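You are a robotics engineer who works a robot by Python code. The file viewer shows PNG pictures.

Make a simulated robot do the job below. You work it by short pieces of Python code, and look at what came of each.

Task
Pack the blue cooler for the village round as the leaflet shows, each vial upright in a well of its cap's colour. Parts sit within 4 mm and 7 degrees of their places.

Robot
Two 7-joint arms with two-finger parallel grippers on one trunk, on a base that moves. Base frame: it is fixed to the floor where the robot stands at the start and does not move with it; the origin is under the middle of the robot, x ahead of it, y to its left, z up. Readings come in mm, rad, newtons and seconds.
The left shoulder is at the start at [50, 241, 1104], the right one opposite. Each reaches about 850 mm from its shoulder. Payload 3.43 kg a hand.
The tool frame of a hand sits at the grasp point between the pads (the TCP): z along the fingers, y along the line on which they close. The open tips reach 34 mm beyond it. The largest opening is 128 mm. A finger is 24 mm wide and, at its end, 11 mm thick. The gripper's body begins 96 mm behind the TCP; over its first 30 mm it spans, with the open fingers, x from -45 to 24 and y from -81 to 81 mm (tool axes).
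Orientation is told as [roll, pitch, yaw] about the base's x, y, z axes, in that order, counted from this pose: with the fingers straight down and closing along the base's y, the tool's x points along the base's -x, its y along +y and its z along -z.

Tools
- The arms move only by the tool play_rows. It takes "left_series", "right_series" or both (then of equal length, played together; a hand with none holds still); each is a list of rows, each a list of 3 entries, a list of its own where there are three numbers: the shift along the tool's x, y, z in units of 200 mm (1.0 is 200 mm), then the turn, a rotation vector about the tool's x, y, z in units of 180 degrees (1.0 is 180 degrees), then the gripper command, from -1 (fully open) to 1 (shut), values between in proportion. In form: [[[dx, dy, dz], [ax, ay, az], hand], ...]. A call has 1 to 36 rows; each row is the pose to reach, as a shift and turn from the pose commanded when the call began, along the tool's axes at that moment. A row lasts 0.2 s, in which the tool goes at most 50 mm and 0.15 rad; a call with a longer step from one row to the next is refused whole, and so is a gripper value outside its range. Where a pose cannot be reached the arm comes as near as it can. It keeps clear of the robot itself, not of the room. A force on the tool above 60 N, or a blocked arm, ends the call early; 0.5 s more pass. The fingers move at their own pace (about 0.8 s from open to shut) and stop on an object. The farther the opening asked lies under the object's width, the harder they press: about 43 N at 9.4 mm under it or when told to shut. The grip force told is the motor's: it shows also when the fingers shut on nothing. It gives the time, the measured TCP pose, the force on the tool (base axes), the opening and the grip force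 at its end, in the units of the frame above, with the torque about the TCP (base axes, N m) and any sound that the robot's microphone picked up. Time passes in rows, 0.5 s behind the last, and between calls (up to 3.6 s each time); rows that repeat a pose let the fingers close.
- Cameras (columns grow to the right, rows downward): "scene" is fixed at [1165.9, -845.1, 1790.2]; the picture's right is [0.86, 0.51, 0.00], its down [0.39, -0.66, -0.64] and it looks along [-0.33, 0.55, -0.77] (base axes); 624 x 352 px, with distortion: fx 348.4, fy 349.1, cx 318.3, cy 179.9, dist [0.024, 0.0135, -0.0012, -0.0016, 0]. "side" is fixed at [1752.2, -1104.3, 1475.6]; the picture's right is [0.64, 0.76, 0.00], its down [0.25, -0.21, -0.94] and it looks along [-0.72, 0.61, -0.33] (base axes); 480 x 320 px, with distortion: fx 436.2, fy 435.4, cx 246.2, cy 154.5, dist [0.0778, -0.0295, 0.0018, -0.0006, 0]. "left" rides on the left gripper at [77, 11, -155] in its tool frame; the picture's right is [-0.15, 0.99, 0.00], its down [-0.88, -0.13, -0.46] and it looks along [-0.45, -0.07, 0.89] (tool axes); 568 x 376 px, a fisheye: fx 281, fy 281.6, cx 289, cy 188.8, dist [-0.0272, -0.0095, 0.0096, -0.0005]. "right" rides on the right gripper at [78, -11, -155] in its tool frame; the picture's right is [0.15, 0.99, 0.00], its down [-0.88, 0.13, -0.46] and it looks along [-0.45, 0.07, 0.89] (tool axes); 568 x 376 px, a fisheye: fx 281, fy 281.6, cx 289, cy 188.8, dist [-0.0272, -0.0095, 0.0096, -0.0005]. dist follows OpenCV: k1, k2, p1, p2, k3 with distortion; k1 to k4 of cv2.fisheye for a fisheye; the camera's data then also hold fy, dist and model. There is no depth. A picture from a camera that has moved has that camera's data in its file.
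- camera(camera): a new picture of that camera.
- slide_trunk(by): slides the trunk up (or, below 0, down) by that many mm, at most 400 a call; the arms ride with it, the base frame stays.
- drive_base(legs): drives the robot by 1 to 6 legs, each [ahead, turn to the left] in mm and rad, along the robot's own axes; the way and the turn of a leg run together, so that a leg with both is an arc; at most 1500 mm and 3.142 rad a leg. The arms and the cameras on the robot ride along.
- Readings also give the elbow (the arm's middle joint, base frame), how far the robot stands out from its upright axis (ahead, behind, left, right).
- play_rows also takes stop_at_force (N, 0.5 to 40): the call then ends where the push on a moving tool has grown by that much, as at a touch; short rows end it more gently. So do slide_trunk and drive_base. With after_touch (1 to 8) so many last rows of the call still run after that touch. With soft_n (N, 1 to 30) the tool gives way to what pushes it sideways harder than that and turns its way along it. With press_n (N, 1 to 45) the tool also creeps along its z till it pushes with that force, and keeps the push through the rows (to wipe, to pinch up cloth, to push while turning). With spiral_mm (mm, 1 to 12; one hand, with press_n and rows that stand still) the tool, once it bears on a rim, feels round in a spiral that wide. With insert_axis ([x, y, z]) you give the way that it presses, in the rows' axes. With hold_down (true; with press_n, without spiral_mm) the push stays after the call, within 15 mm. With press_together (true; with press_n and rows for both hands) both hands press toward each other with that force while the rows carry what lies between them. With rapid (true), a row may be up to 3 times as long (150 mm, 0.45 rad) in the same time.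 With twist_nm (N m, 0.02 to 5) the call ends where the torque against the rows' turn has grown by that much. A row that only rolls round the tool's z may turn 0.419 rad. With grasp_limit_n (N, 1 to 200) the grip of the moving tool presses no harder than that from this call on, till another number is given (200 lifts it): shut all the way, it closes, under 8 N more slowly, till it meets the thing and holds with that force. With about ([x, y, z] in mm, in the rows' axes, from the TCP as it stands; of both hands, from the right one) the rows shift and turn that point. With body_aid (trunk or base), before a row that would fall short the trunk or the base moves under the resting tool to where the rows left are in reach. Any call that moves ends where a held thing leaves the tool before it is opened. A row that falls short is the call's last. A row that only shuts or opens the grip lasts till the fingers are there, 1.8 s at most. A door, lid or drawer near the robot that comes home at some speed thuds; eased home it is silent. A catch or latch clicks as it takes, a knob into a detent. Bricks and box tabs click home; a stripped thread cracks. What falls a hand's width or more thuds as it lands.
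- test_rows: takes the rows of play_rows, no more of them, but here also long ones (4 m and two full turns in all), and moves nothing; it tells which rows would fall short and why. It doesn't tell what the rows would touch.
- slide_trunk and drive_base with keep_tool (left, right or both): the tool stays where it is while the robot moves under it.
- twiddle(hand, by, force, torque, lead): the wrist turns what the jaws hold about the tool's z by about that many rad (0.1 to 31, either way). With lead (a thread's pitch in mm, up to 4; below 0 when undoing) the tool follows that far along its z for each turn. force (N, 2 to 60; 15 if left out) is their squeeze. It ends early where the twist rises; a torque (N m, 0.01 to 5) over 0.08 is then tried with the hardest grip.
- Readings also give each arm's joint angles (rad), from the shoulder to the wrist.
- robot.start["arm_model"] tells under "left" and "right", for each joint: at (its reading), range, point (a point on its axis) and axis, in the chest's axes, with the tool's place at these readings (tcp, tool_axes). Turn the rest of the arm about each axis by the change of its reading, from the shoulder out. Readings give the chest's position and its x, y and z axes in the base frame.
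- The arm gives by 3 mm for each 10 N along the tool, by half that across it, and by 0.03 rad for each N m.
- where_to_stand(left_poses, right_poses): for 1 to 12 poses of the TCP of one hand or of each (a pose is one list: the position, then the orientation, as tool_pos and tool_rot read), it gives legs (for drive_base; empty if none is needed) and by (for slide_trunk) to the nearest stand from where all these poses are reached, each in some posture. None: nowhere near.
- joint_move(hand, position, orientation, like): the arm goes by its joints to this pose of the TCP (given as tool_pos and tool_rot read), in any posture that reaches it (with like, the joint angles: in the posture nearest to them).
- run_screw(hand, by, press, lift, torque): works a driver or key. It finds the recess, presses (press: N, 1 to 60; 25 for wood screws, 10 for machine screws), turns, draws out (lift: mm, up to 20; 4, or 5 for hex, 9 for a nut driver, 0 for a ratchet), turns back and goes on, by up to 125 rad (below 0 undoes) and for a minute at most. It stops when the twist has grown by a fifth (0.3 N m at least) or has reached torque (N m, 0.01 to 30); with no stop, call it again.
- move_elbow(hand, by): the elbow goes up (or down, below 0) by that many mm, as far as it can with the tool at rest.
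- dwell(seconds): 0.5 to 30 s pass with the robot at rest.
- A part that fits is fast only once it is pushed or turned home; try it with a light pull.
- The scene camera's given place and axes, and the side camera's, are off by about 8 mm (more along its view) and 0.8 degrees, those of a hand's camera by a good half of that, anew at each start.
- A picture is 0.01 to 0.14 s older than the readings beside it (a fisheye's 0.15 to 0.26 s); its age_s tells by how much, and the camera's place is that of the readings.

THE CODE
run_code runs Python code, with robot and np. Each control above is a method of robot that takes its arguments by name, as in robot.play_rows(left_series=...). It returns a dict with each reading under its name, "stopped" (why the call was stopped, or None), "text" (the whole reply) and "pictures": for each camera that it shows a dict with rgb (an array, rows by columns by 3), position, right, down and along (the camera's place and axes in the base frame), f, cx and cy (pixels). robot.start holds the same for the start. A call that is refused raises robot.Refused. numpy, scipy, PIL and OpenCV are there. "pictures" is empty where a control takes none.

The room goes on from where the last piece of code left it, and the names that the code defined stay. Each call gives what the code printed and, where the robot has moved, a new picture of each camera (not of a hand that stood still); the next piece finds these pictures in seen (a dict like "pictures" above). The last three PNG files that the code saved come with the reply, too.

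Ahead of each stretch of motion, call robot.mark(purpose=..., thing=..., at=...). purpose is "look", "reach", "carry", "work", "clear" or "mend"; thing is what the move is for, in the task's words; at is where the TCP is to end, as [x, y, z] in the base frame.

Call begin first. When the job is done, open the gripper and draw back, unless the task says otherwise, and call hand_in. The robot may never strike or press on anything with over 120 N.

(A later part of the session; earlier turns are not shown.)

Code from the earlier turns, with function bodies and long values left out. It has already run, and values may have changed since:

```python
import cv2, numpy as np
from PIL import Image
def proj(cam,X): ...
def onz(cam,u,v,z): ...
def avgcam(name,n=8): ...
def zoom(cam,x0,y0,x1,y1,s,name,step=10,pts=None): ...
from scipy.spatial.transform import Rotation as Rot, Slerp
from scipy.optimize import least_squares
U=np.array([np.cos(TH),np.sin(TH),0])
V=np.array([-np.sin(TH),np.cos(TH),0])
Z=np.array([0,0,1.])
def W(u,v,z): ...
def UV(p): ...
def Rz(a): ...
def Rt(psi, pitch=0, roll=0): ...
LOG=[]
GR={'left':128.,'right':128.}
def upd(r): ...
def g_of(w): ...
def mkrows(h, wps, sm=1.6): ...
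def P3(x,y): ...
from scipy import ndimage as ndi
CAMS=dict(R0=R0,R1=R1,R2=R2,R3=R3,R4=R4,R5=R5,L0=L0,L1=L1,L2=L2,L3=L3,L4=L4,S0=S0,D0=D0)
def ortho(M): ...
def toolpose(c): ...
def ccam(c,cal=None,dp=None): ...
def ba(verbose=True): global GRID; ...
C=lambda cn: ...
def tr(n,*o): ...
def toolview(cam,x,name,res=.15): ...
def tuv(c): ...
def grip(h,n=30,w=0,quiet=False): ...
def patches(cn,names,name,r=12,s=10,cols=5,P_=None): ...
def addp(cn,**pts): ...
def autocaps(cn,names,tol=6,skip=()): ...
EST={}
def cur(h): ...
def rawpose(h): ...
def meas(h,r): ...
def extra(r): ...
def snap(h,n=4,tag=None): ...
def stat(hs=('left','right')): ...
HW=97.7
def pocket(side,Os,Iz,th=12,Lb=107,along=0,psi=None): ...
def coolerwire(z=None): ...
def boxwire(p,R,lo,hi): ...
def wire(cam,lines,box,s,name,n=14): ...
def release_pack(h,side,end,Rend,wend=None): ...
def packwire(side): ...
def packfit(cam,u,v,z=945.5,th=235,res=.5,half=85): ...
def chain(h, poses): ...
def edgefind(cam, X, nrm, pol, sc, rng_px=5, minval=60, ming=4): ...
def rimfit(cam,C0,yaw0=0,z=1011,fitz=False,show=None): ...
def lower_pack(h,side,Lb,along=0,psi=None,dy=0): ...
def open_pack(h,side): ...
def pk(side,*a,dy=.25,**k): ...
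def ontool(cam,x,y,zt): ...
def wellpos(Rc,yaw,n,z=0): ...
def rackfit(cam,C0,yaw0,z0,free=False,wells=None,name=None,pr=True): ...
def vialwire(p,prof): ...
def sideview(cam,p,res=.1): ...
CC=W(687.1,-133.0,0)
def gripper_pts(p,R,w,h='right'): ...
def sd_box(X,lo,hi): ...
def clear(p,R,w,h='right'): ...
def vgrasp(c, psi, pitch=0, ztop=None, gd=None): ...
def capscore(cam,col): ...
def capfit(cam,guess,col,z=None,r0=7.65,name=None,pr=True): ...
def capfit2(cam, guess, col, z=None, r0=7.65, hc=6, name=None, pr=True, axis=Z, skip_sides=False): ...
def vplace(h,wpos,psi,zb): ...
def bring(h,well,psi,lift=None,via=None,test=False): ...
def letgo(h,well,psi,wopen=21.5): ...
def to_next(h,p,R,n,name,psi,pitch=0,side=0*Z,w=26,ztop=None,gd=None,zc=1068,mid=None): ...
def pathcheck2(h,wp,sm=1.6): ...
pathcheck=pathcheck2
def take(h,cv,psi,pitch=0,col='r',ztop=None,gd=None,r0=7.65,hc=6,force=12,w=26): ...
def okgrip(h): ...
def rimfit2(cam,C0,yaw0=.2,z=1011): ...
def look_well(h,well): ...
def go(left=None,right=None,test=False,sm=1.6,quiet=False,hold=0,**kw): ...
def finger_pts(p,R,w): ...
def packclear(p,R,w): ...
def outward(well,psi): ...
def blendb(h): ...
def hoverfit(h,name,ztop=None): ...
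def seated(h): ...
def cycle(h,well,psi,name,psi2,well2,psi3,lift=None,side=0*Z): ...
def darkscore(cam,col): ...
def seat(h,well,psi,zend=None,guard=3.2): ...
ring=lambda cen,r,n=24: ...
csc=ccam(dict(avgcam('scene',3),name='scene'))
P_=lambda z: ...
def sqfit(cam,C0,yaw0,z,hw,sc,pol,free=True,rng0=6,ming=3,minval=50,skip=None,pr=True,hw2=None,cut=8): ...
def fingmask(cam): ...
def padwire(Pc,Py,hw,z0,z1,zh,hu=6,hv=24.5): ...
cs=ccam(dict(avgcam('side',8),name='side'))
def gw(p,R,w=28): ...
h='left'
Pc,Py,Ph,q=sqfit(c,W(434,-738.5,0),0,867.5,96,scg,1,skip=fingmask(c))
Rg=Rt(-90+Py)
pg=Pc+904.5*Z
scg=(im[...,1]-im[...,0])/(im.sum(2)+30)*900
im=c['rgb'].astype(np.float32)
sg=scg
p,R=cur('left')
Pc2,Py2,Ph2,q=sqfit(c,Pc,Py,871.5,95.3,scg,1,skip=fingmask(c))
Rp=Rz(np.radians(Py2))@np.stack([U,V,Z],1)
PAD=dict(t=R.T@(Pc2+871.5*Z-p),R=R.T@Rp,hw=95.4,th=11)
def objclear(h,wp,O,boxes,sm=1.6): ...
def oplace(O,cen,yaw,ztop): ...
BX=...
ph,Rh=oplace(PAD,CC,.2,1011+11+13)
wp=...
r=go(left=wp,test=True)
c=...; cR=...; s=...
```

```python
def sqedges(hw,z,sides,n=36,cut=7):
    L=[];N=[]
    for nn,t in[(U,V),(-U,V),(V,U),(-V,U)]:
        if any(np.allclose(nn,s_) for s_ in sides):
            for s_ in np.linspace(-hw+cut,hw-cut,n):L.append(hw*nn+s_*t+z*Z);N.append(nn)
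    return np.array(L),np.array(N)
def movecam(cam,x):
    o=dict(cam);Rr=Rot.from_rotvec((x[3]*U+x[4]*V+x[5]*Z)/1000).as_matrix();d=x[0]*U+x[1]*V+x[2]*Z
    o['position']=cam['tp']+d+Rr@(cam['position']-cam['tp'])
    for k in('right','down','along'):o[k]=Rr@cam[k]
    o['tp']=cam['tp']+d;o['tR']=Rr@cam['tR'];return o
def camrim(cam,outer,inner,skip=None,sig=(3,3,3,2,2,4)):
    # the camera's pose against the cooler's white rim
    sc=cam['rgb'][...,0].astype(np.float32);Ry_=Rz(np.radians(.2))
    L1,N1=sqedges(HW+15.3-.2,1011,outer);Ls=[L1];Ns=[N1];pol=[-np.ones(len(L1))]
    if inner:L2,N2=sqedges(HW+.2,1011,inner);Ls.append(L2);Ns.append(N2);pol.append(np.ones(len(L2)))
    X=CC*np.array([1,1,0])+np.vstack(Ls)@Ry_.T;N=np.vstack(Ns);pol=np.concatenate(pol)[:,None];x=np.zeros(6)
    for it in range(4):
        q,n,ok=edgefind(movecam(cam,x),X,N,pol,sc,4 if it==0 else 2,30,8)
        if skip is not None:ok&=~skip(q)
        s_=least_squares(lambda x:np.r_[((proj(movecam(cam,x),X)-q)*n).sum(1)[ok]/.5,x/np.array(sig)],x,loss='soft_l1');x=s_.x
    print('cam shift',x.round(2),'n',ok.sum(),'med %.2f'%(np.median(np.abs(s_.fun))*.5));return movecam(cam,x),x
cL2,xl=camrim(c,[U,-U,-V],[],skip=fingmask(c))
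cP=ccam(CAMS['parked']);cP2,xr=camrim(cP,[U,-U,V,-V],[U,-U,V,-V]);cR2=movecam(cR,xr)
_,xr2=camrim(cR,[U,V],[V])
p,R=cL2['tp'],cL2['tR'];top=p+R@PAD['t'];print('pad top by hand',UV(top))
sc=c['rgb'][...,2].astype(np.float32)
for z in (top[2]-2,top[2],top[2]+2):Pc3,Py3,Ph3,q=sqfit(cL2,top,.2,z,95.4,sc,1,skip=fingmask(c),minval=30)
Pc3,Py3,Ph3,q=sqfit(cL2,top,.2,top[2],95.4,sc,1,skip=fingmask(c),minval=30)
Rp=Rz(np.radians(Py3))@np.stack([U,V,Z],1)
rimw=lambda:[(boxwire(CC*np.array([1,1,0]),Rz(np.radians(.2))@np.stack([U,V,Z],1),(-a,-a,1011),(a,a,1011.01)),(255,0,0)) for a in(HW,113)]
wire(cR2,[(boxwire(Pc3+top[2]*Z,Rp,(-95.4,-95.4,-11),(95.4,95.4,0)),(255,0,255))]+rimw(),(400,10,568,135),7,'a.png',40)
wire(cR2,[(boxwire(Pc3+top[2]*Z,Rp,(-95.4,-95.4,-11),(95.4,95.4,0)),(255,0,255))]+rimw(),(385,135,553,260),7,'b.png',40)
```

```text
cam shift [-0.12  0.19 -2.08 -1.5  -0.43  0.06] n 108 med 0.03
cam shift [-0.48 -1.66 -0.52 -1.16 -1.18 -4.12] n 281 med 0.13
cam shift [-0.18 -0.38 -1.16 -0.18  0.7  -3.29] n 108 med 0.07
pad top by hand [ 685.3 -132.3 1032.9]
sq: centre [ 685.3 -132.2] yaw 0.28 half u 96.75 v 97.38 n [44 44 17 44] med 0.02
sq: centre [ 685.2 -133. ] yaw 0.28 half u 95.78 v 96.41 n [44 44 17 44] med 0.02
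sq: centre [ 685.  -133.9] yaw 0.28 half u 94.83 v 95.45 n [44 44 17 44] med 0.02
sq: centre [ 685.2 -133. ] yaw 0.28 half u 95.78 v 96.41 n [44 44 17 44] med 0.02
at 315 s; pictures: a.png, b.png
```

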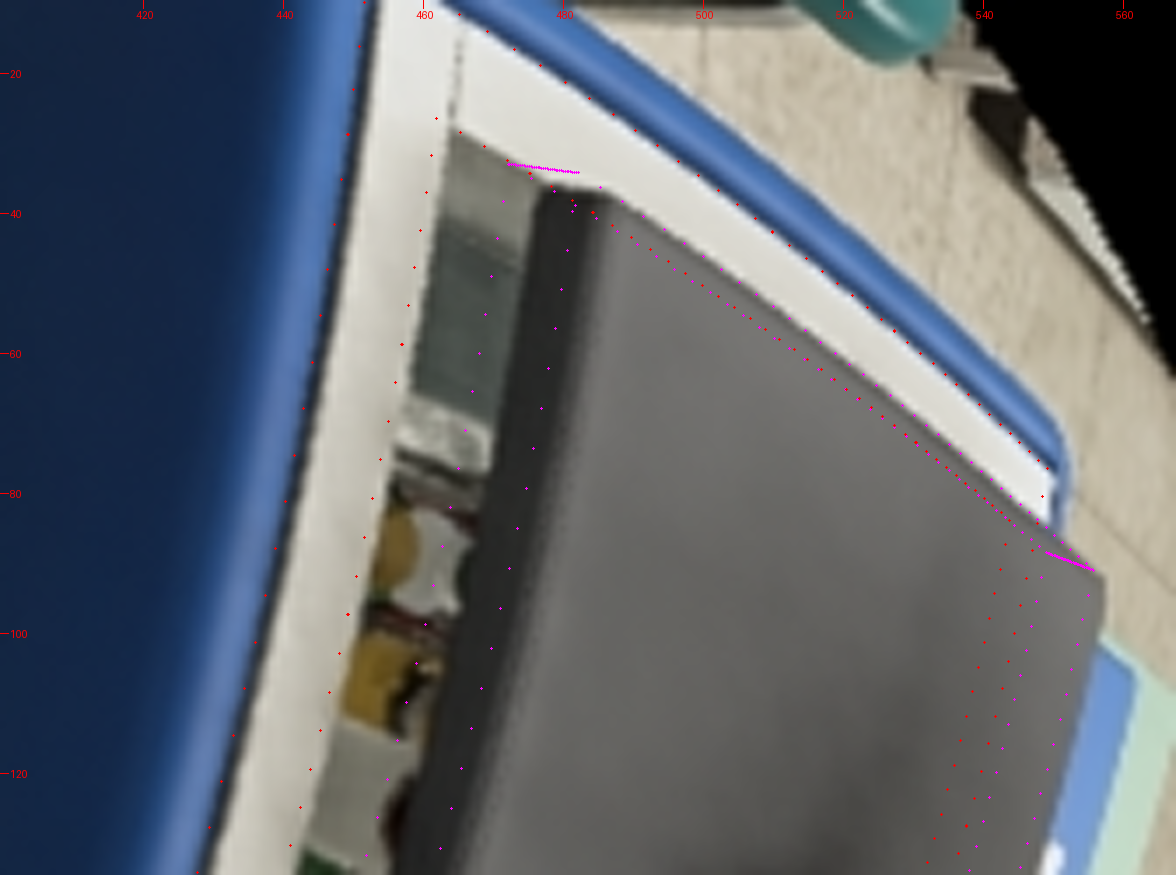

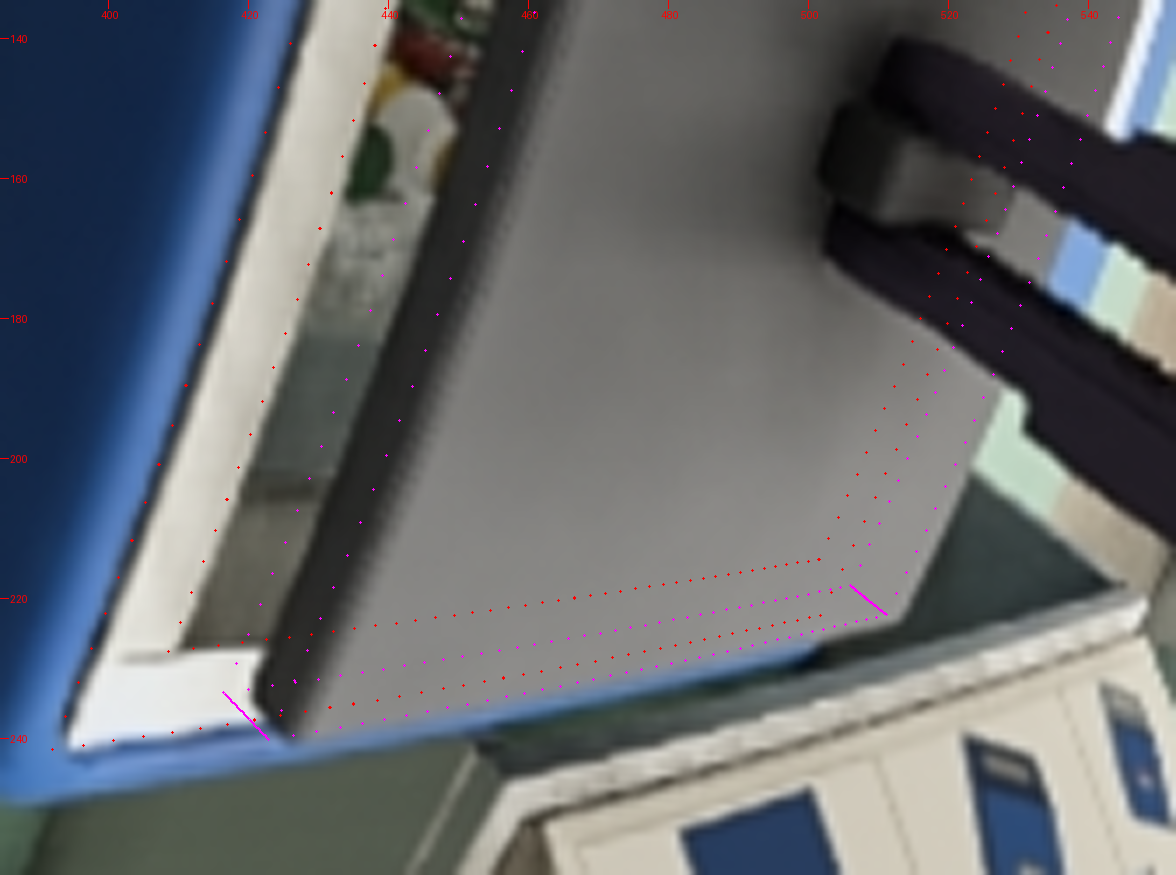

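```python
def skipR(q):return ((q[:,1]>200)&(q[:,0]>418))|((q[:,0]>474)&(q[:,1]>30)&(q[:,1]-30>(q[:,0]-474)*.66))
cR2,xr2=camrim(cR,[U,V,-U],[V,U,-U],skip=lambda q:skipR(q))
g_=cR['rgb'].astype(np.float32);gl=g_.mean(2);gb=(g_.max(2)-g_.min(2))
# observed edge points of the pad in the right picture
def padmodel(x,L):return W(x[0],x[1],x[2])+(L[:,:1]*U*x[4]+L[:,1:2]*V*x[5]+L[:,2:3]*Z)@Rz(np.radians(x[3])).T
x=np.array([685,-133.9,1035,.28,94.8,95.4]);ss=np.linspace(-.9,.9,30);o_=np.ones_like(ss)
sets=[(np.c_[o_,ss,-.6*o_],U,1,cR2,gl,(ss>-.6)),                      # near top edge against the white rim
      (np.c_[ss,o_,-10.4*o_],V,1,cR2,gl,(np.abs(ss)>.45)),             # lower edge on the +V side
      (np.c_[-o_,ss,-.6*o_],-U,1,cR2,gb,(ss>-.3)&(ss<.7)),                      # far top edge against the blue rim
      (np.c_[ss,-o_,-.6*o_],-V,1,cR2,gb,(ss>.2))]
for n_,L_ in[(U,np.c_[o_,ss,-.6*o_]),(-U,np.c_[-o_,ss,-.6*o_]),(-V,np.c_[ss,-o_,-.6*o_]),(V,np.c_[ss,o_,-.6*o_])]:
    sets.append((L_,n_,1,cL2,c['rgb'][...,2].astype(np.float32),~fingmask(c)(proj(cL2,padmodel(x,L_)))))
for it in range(4):
    ob=[]
    for L_,n_,pol,cam_,sc_,m_ in sets:
        q,n,ok=edgefind(cam_,padmodel(x,L_),np.tile(n_,(len(L_),1)),pol,sc_,3,5,2);ob.append((q,n,ok&m_))
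    res=lambda x:[((proj(s_[3],padmodel(x,s_[0]))-q)*n).sum(1)[ok] for s_,(q,n,ok) in zip(sets,ob)]
    x=least_squares(lambda x:np.concatenate(res(x))/.4,x,loss='soft_l1').x
print(x.round(2),[(len(r_),round(float(np.mean(r_)),2),round(float(np.std(r_)),2)) for r_ in res(x) if len(r_)])
Rp=Rz(np.radians(x[3]))@np.stack([U,V,Z],1);PX=x.copy()
wire(cR2,[(boxwire(W(*x[:3]),Rp,(-x[4],-x[5],-11),(x[4],x[5],0)),(255,0,255))]+rimw(),(400,10,568,135),7,'a.png',40)
wire(cR2,[(boxwire(W(*x[:3]),Rp,(-x[4],-x[5],-11),(x[4],x[5],0)),(255,0,255))]+rimw(),(385,135,553,260),7,'b.png',40)
```

```text
cam shift [-0.5  -0.14 -0.82 -0.17  1.21 -2.35] n 115 med 0.05
[ 6.85120e+02 -1.33520e+02  1.03475e+03  2.80000e-01  9.52000e+01
  9.58500e+01] [(25, -0.06, 0.13), (15, -0.18, 0.43), (16, 0.15, 0.15), (7, -0.86, 0.38), (30, 0.02, 0.11), (30, -0.04, 0.18), (30, 0.03, 0.21), (11, 0.09, 0.12)]
at 315 s; pictures: a.png, b.png
```

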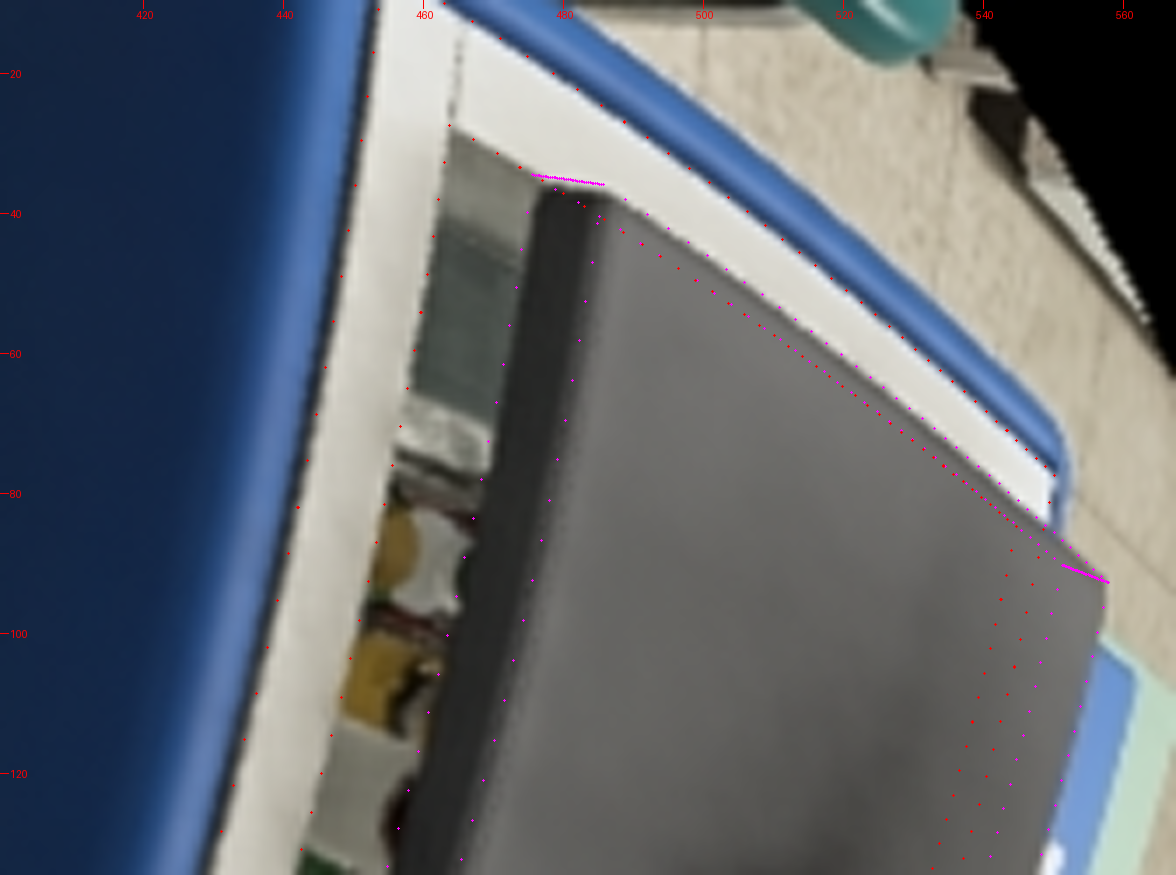

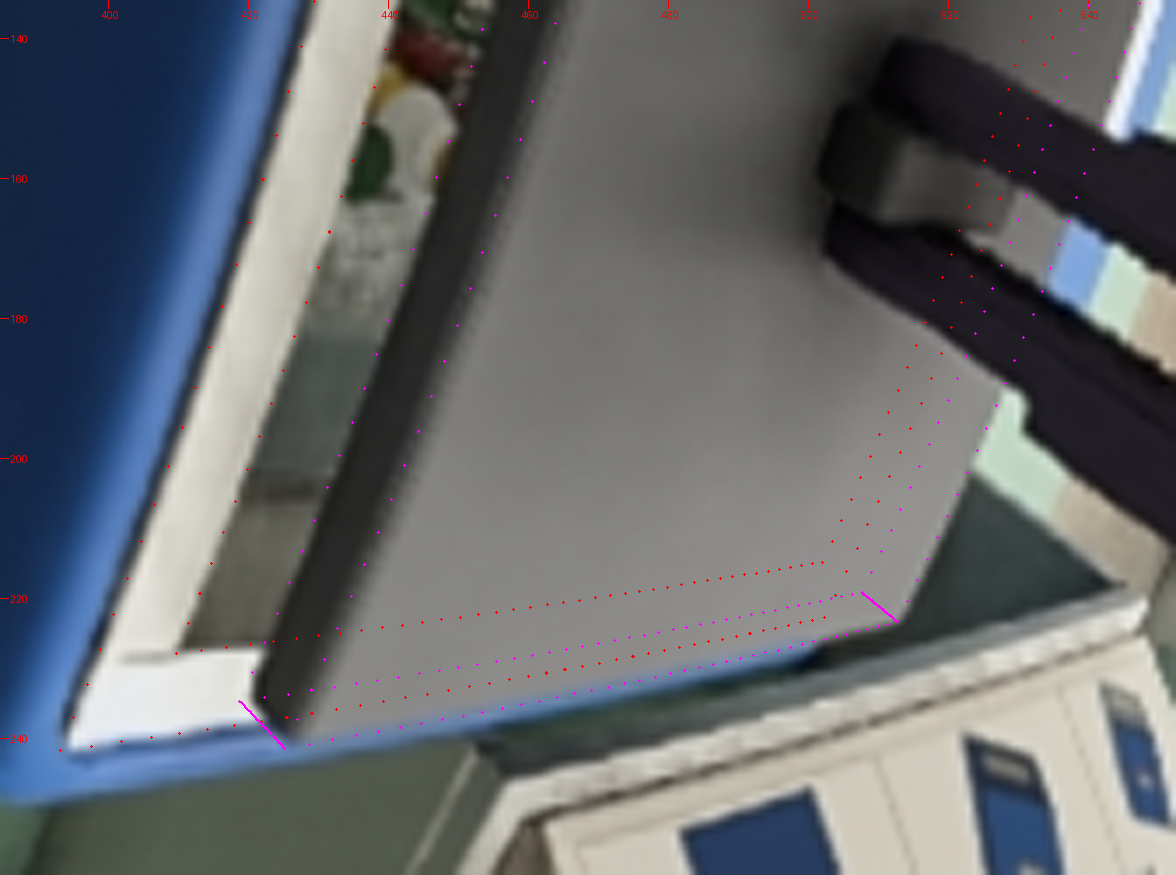

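```python
h='left';p,R=cur(h);d=2.0*U+.5*V;Rn=Rz(np.radians(-.08))@R;p_start=p.copy()
r=go(left=[(p+d-7*Z,Rn,None,4),(p+d-18*Z,Rn,None,4),(p+d-45*Z,Rn,None,5),(p+d-55*Z,Rn,None,2.5)],stop_at_force=4,hold=2,sm=1.2)
print('went down',(p_start-cur(h)[0])[2])
s=snap('left',6,'pad4');c=ccam(s);cL2,xl=camrim(c,[U,-U,-V],[U,-U,-V],skip=fingmask(c));print('TCP by rim',UV(cL2['tp']),'pad top',cL2['tp'][2]-34.6)
Image.fromarray(cv2.resize(c['rgb'],None,fx=2,fy=2,interpolation=cv2.INTER_CUBIC)).save('a.png')
sR=snap('right',6,'pad4R');zoom(sR,340,0,568,270,4,'b.png')
```

```text
left err [-1.5  1.9  4.4] [-0.03  0.03 -0.01]
rows 18 stopped
  > stopped in row 15 (left hand): the force on the tool changed by as much as was asked; the commanded pose now lies on the row's line, as far along as the tool got
left uvz [ 686.2 -129.1 1020.8] rpy [  0.1   0.  -89.7] w 13.0 gf 28.3 F [-0.   0.9 -0.7] M [-0.02 -0.01 -0.02] q [ 1.9  -0.26 -1.79  1.42  1.94 -1.33  0.04] elb [ 695. -425. 1322.]
went down 50.64499999999998
cam shift [ 1.15 -1.92 -0.3   0.18 -0.66  0.9 ] n 197 med 0.22
TCP by rim [ 687.3 -131.  1020.5] pad top 985.8992014958386
at 319 s; pictures: scene, left, side, a.png, b.png
```

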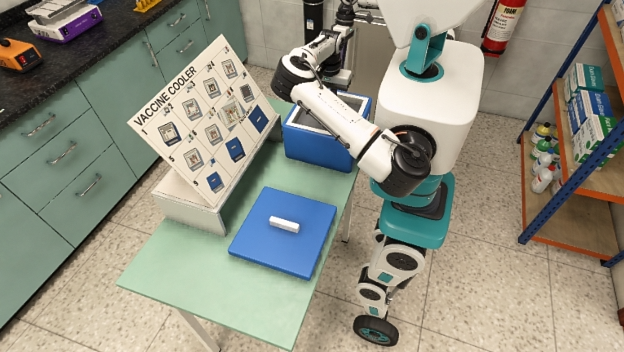

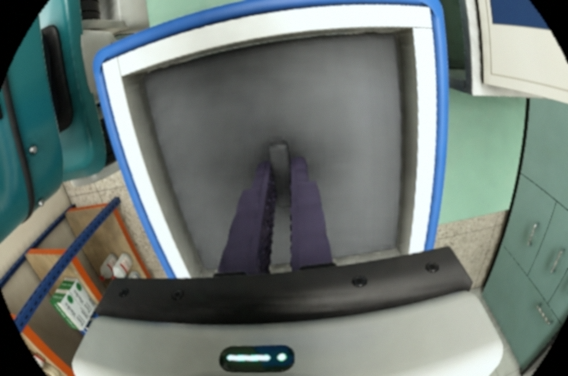

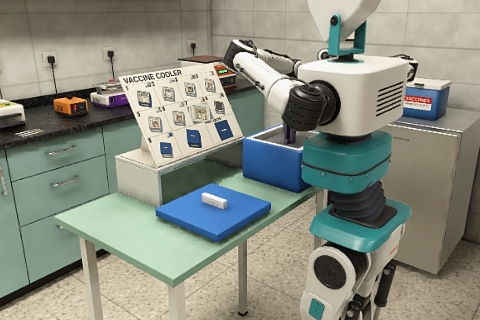

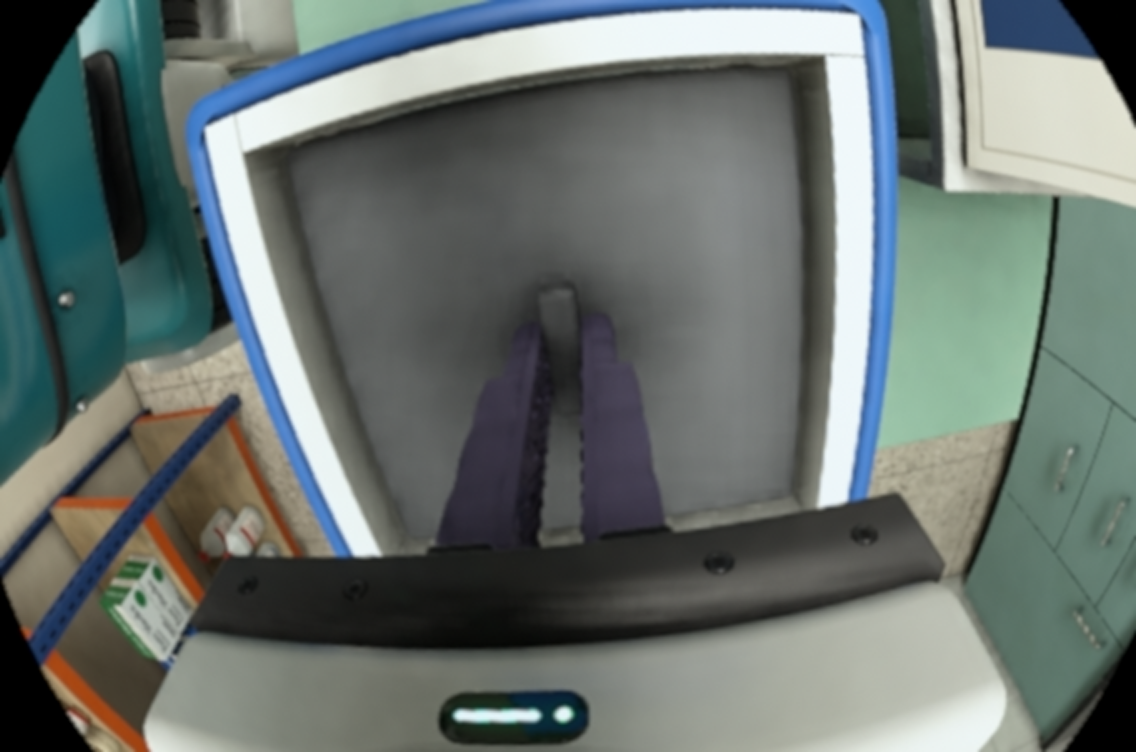

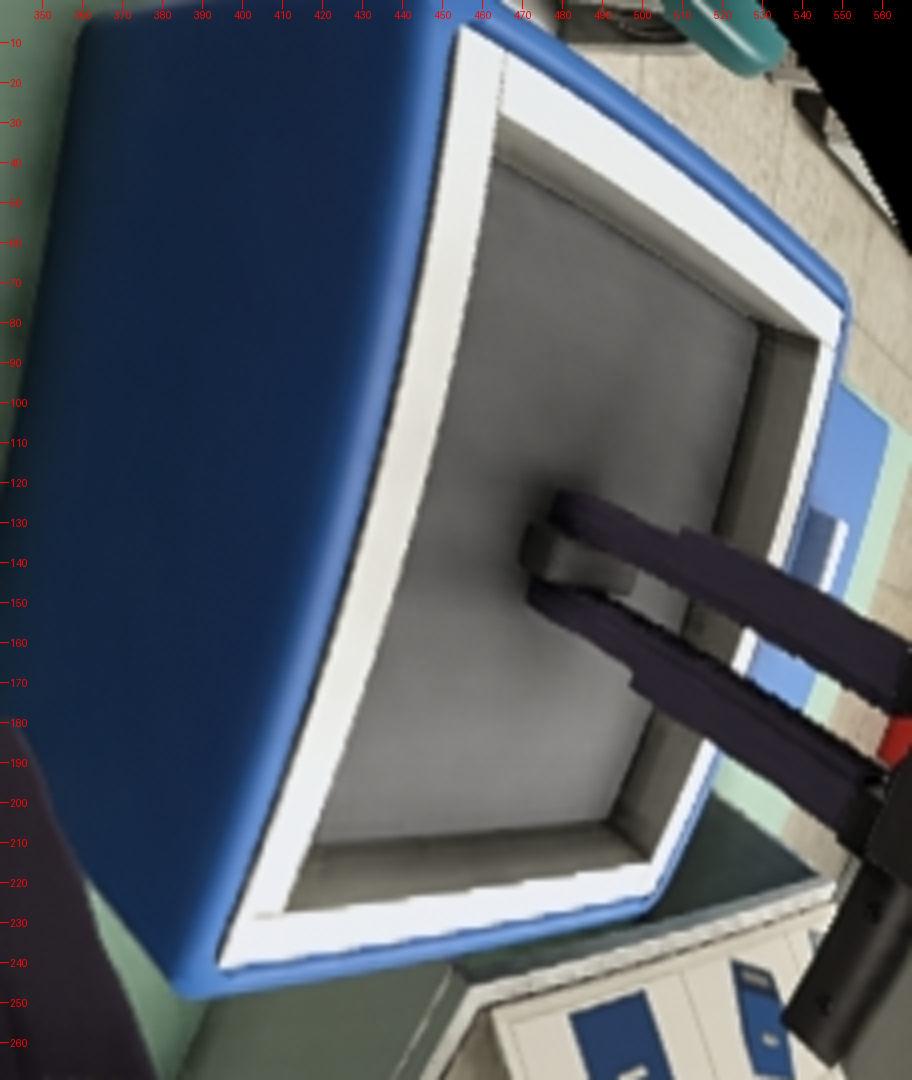

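```python
lf=CAMS['leaflet']
Image.fromarray(cv2.resize(lf['rgb'],None,fx=2.5,fy=2.5,interpolation=cv2.INTER_CUBIC)).save('a.png')
csc=ccam(dict(avgcam('scene',8),name='scene'));cs=ccam(dict(avgcam('side',8),name='side'))
def lidwire(Lc,yaw,z0,z1,zh,hw=124,hu=45,hv=9):
    R=Rz(np.radians(yaw))@np.stack([U,V,Z],1);Lc=Lc*np.array([1,1,0])
    return [(boxwire(Lc,R,(-hw,-hw,z0),(hw,hw,z1)),(255,0,255)),(boxwire(Lc,R,(-hu,-hv,z1),(hu,hv,zh)),(255,255,0))]
wire(csc,lidwire(W(692,-546,0),0,872,892,921),(215,175,350,295),8,'b.png')
wire(cs,lidwire(W(692,-546,0),0,872,892,921),(145,170,285,255),8,'c.png')
```

```text
Traceback (most recent call last):
  File "code117", line 2, in <module>
    lf=CAMS['leaflet']
       ~~~~^^^^^^^^^^^
KeyError: 'leaflet'
at 319 s; pictures: none, as the robot has not moved
```

```python
lf=LOG[8]
Image.fromarray(cv2.resize(lf['rgb'],None,fx=2.5,fy=2.5,interpolation=cv2.INTER_CUBIC)).save('a.png')
csc=ccam(dict(avgcam('scene',8),name='scene'));cs=ccam(dict(avgcam('side',8),name='side'))
def lidwire(Lc,yaw,z0,z1,zh,hw=124,hu=45,hv=9):
    R=Rz(np.radians(yaw))@np.stack([U,V,Z],1);Lc=Lc*np.array([1,1,0])
    return [(boxwire(Lc,R,(-hw,-hw,z0),(hw,hw,z1)),(255,0,255)),(boxwire(Lc,R,(-hu,-hv,z1),(hu,hv,zh)),(255,255,0))]
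wire(csc,lidwire(W(692,-546,0),0,872,892,921),(215,175,350,295),8,'b.png')
wire(cs,lidwire(W(692,-546,0),0,872,892,921),(145,170,285,255),8,'c.png')
```

```text
at 319 s; pictures: a.png, b.png, c.png
```

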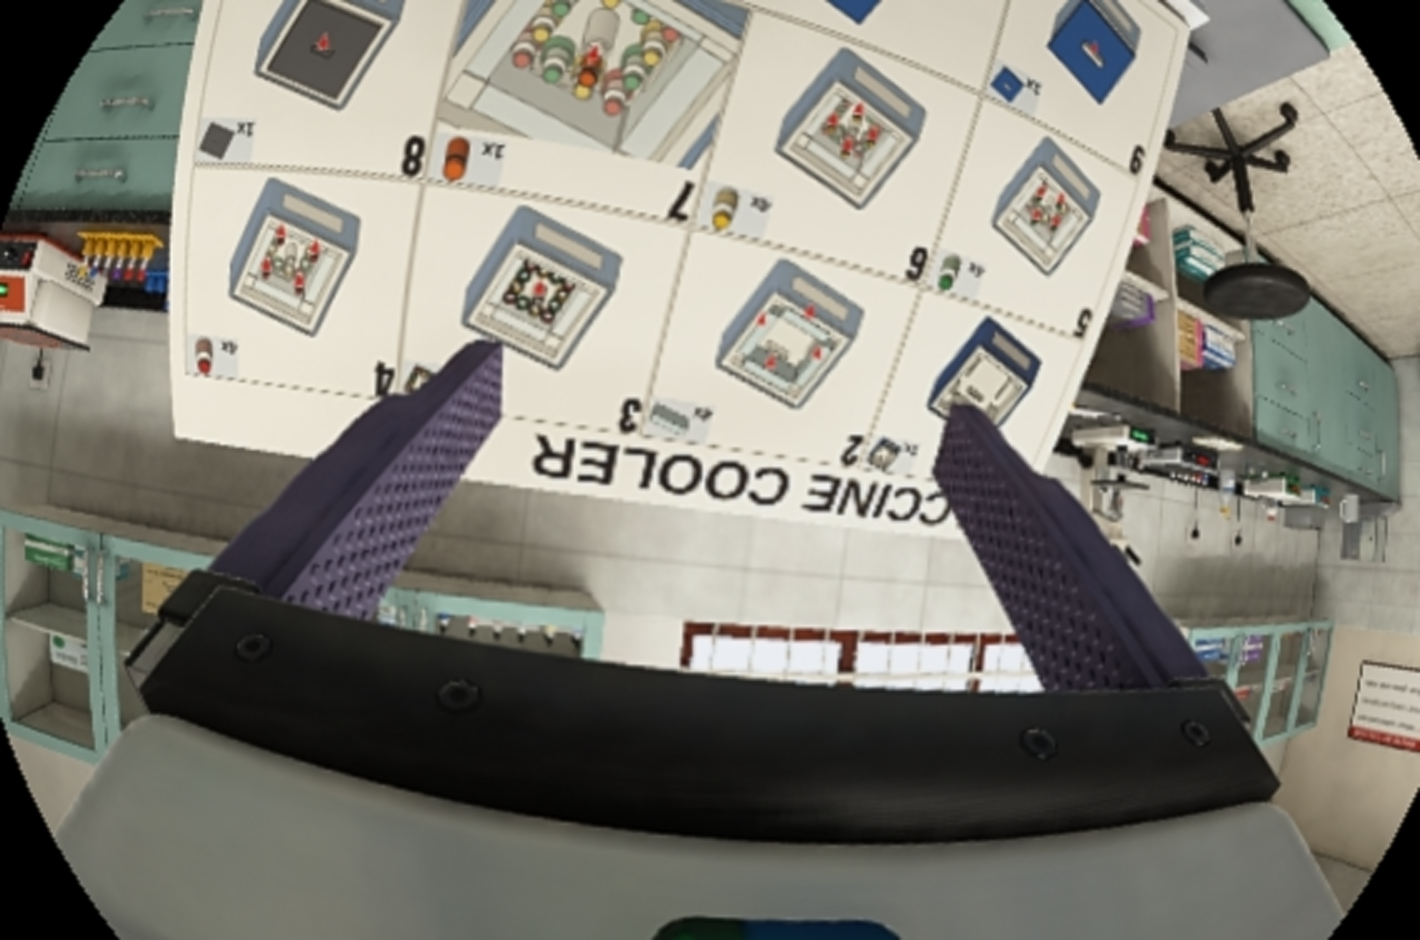

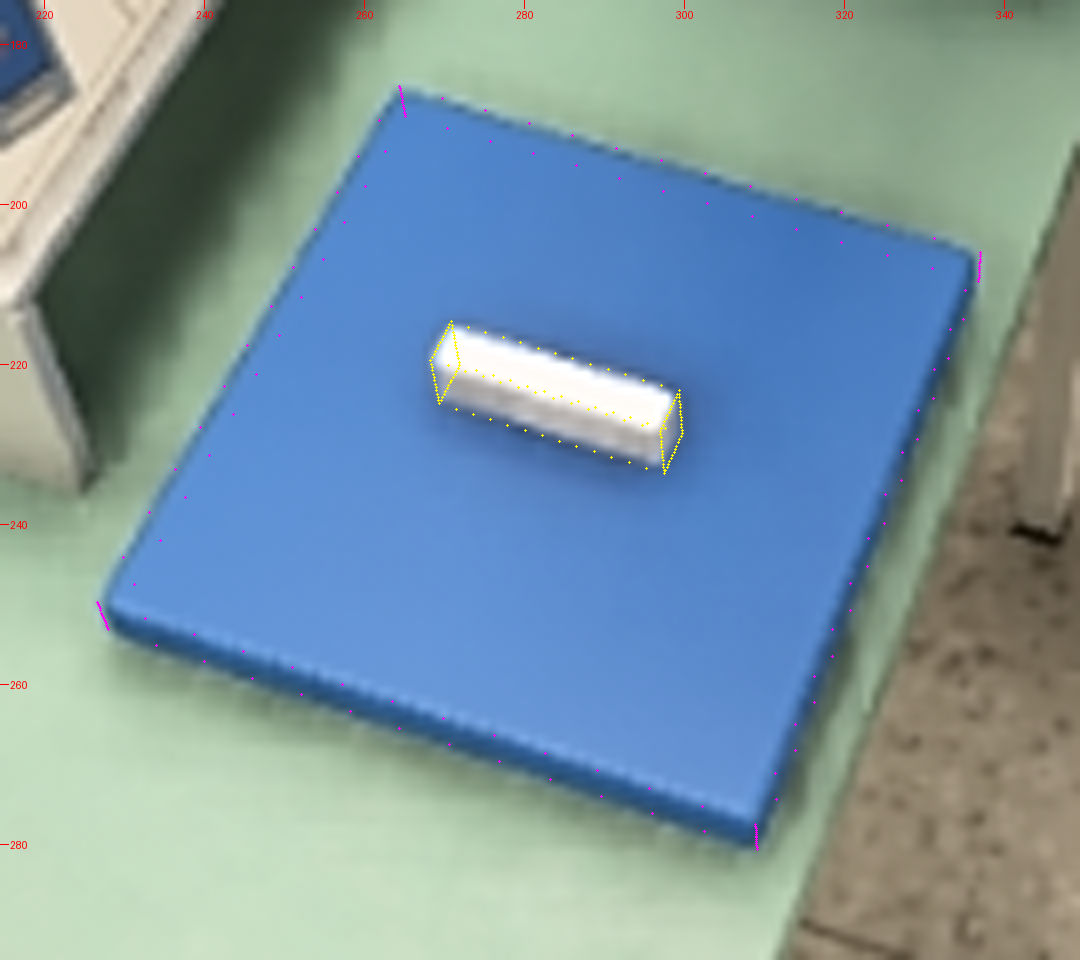

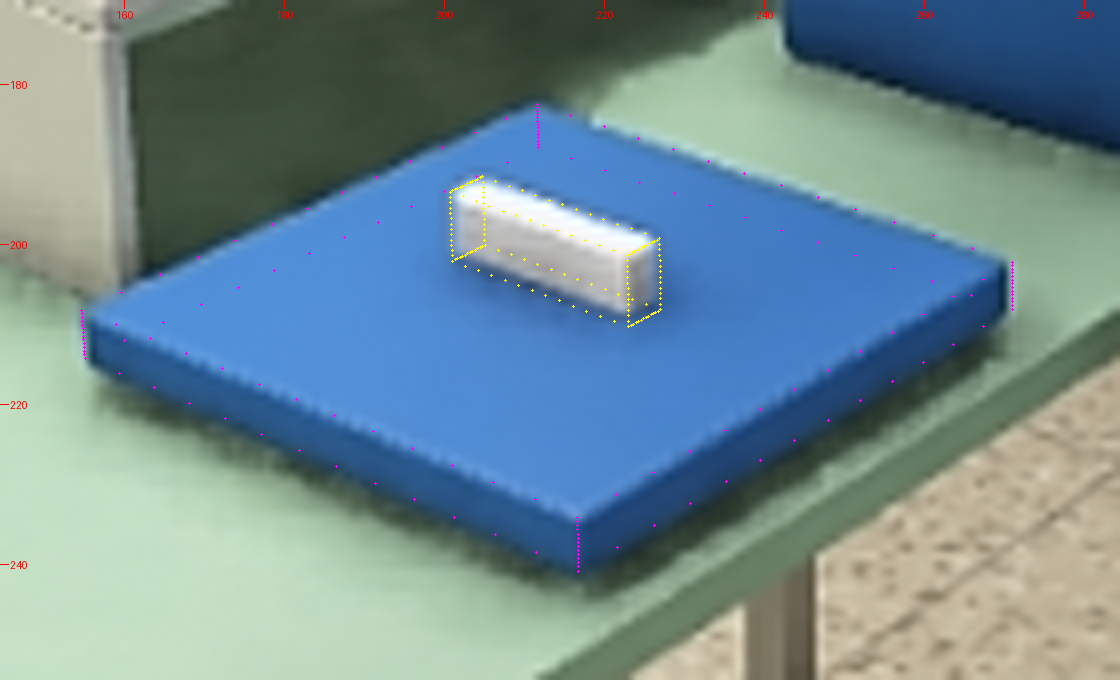

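```python
h='left';p,R=cur(h);p=(p+cL2['tp'])/2;EST[h]=(p,R)
wp=[(p+18*Z,R,None,14),(W(687,-140,1086),R,32,36),(W(690,-330,1084),Rt(-45),36,44),(W(692,-520,1040),Rt(-2),36,44),(W(692,-546,982),Rt(0),36,30)]
GR[h]=26;pathcheck(h,wp);r=go(left=wp,test=True);GR[h]=0
if 'every row' in r['text']:
    robot.mark(purpose='clear',thing='grey pad',at=list(map(float,W(687,-140,1086))))
    r=upd(robot.play_rows(left_series=[[[0,0,0],[0,0,0],g_of(26)]]));GR[h]=26;stat([h]);extra(r)
    robot.mark(purpose='reach',thing='blue lid',at=list(map(float,W(692,-546,930))))
    go(left=wp)
    s=snap('left',8,'lid0');c=ccam(s);sR=snap('right',8,'padDone')
    wire(c,lidwire(W(692,-546,0),0,872,892,921),(0,0,568,376),2,'a.png');zoom(sR,340,0,568,270,4,'b.png')
```

```text
clear {'body': (109, 'cooler', 0), 'cam': (148, 'cooler', 0), 'wrist': (157, 'leaf', 17), 'fing': (38, 'cooler', 7)}
test rows 18 every row is in reach
left uvz [ 686.7 -130.1 1020.6] rpy [  0.1   0.  -89.7] w 25.5 gf 0.0 F [-0.6  0.6  0.3] M [-0.    0.03  0.01] q [ 1.9  -0.26 -1.79  1.42  1.94 -1.33  0.04] elb [ 692. -424. 1323.]
left err [1.1 1.4 2.3] [ 0.17 -0.11  0.26]
rows 18 done
left uvz [ 692.6 -545.2  983.3] rpy [-0.1  0.1  0.1] w 35.0 gf 0.1 F [ 0.4 -0.3 -0.1] M [0.02 0.03 0.  ] q [ 2.05  1.16 -2.16  2.31  1.62 -1.34  1.11] elb [ 841. -797. 1287.]
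at 323 s; pictures: scene, left, side, a.png, b.png
```

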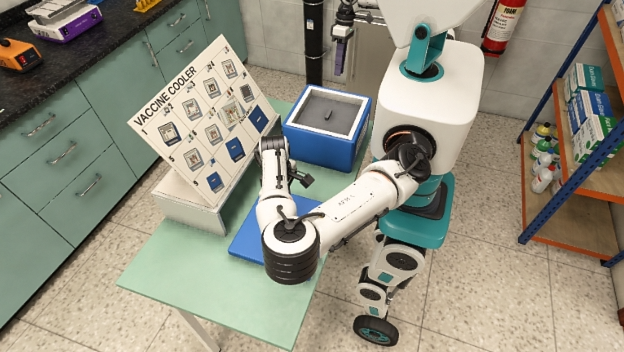

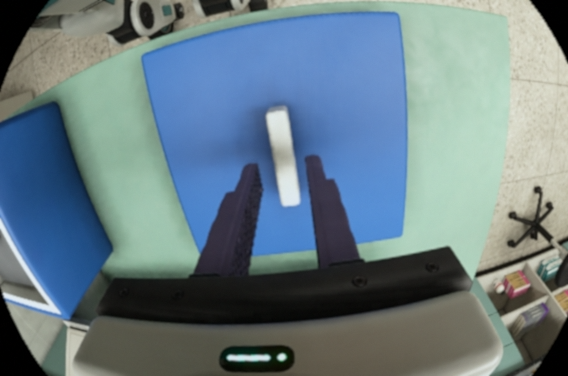

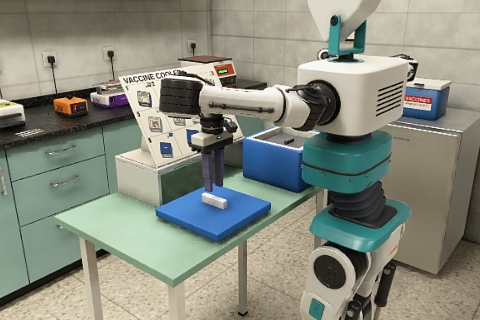

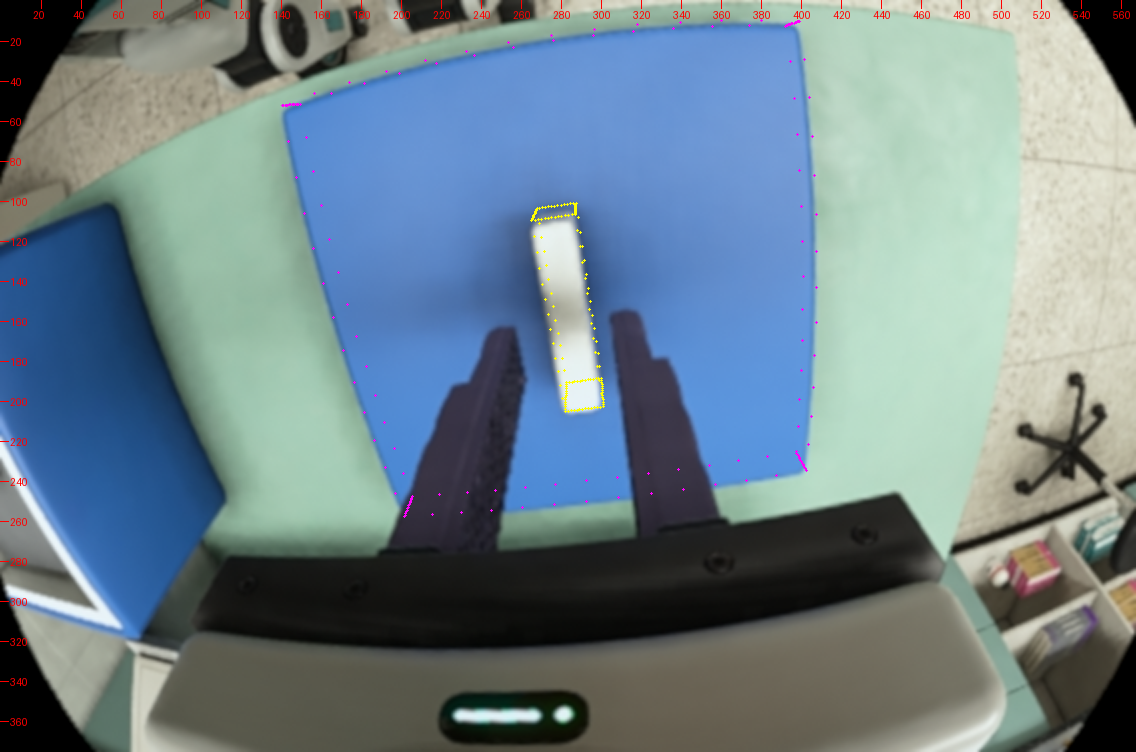

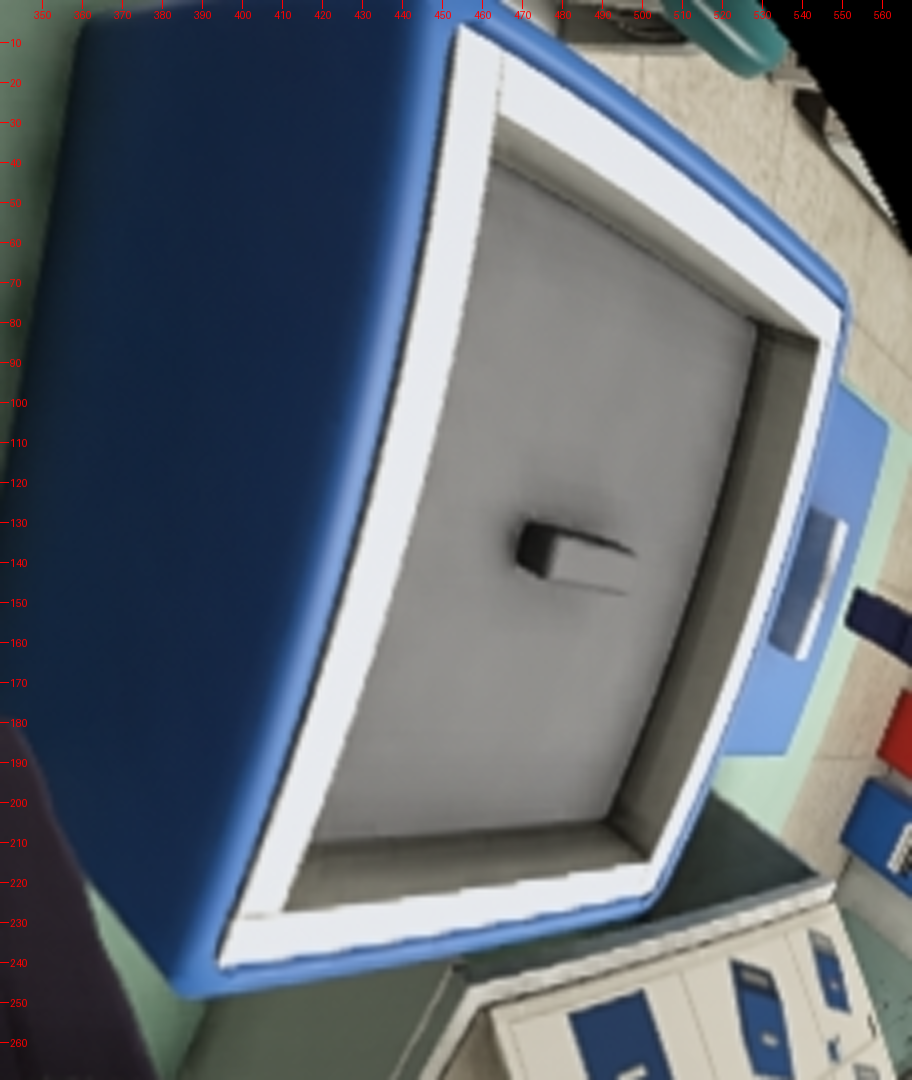

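```python
def bluesc(c):
    im=c['rgb'].astype(np.float32);return im[...,1]-im[...,2]+0*im[...,0]
def fingmask2(cam):
    im=cam['rgb'].astype(int);m=(im.max(2)<95)
    m=ndi.binary_dilation(ndi.binary_opening(m,iterations=1),iterations=4)
    return lambda q:m[np.clip(q[:,1].round().astype(int),0,375),np.clip(q[:,0].round().astype(int),0,567)]
for z in (890,892,894):Lc,Ly,Lh,q=sqfit(c,W(692,-546,0),0,z,124,bluesc(c),1,skip=fingmask2(c))
Lc,Ly,Lh,q=sqfit(c,W(692,-546,0),0,892,124,bluesc(c),1,skip=fingmask2(c))
Hc,Hy,Hh,q=sqfit(c,W(692,-546,0),0,919,44.5,c['rgb'][...,0].astype(np.float32),-1,hw2=8.5,cut=3,rng0=3)
# table edges for the height
im=c['rgb'].astype(np.float32);sg=(im[...,1]-im[...,0])/(im.sum(2)+30)*900
for nm,X,N in [('left edge',np.array([W(u,-844.5,857.5) for u in np.linspace(560,800,30)]),-V)]:
    q,n,ok=edgefind(c,X,np.tile(N,(len(X),1)),-1,sg,6,40,2);Y=np.array([UV(onz(c,*qq,857.5)) for qq in q[ok]]);print(nm,np.median(Y,0))
zoom(c,250,90,320,220,7,'a.png')
c0=ccam(CAMS['pad0']);wire(c0,lidwire(Lc,Ly,872,892,919,123.5),(50,190,230,300),6,'b.png')
```

```text
sq: centre [ 689.3 -544.8] yaw 0.06 half u 125.28 v 125.10 n [44 22 43 44] med 0.01
sq: centre [ 690. -545.] yaw 0.05 half u 124.28 v 124.12 n [44 22 43 44] med 0.00
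sq: centre [ 690.6 -545.1] yaw 0.06 half u 123.31 v 123.15 n [44 22 43 44] med 0.01
sq: centre [ 690. -545.] yaw 0.05 half u 124.28 v 124.12 n [44 22 43 44] med 0.00
sq: centre [ 689.5 -545.2] yaw -0.03 half u 45.02 v 9.26 n [44 44 44 44] med 0.20
left edge [ 680.  -844.5  857.5]
at 323 s; pictures: a.png, b.png
```

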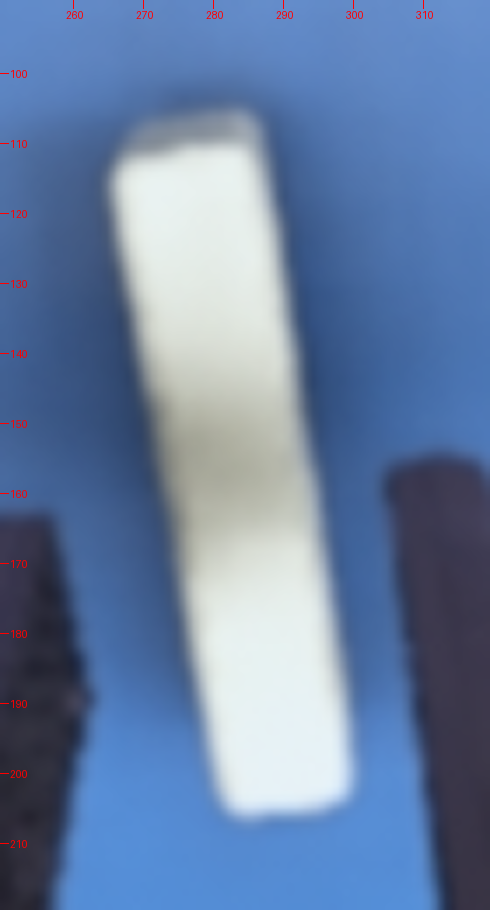

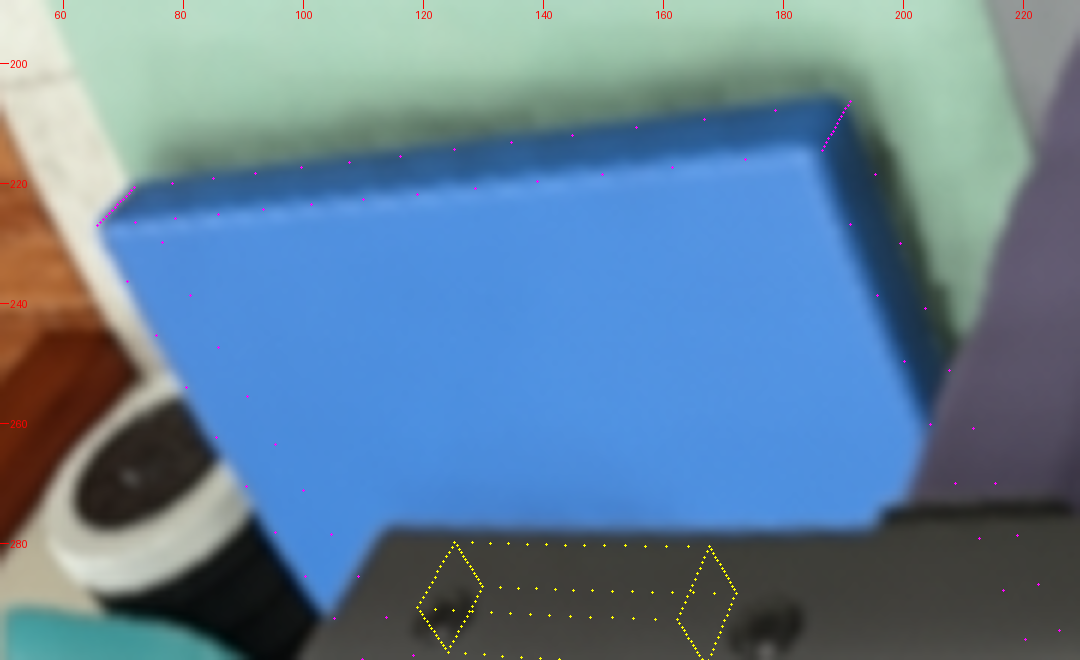

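```python
h='left';Rg=Rt(0.03);pg=W(690.4,-545.1,931.5)
go(left=[(pg+28*Z,Rg,None,18),(pg,Rg,None,14)],sm=1.2)
grip(h,60)
s=snap('left',8,'lid1');c=ccam(s)
for z in (890,892,894,896):Lc1,Ly1,Lh1,q=sqfit(c,Lc,0,z,124,bluesc(c),1,skip=fingmask2(c))
wire(c,lidwire(Lc,0,872,893,920),(0,0,568,376),2,'a.png')
```

```text
left err [ 0.4 -2.2 -0.1] [ 0.11 -0.11  0.23]
rows 5 done
left uvz [ 690.5 -545.5  931.5] rpy [-0.   0.   0.1] w 35.0 gf 0.1 F [0.  0.  0.3] M [-0.02 -0.03 -0.01] q [ 1.86  1.14 -2.15  2.28  1.46 -1.26  1.14] elb [ 830. -798. 1263.]
left uvz [ 690.5 -545.5  931.5] rpy [-0.   0.   0.1] w 17.6 gf 43.3 F [0.4 1.4 0. ] M [ 0.01  0.07 -0.03] q [ 1.86  1.14 -2.14  2.28  1.46 -1.26  1.14] elb [ 830. -798. 1263.]
sq: centre [ 690.1 -545.9] yaw 0.04 half u 123.93 v 125.12 n [28  0 40 42] med 0.01
sq: centre [ 690.2 -546. ] yaw 0.05 half u 123.53 v 123.89 n [28  0 39 41] med 0.01
sq: centre [ 689.9 -546.2] yaw 0.05 half u 123.42 v 122.68 n [28  0 39 41] med 0.01
sq: centre [ 689.9 -546.4] yaw 0.04 half u 123.10 v 121.46 n [28  0 39 41] med 0.01
at 326 s; pictures: scene, left, side, a.png
```

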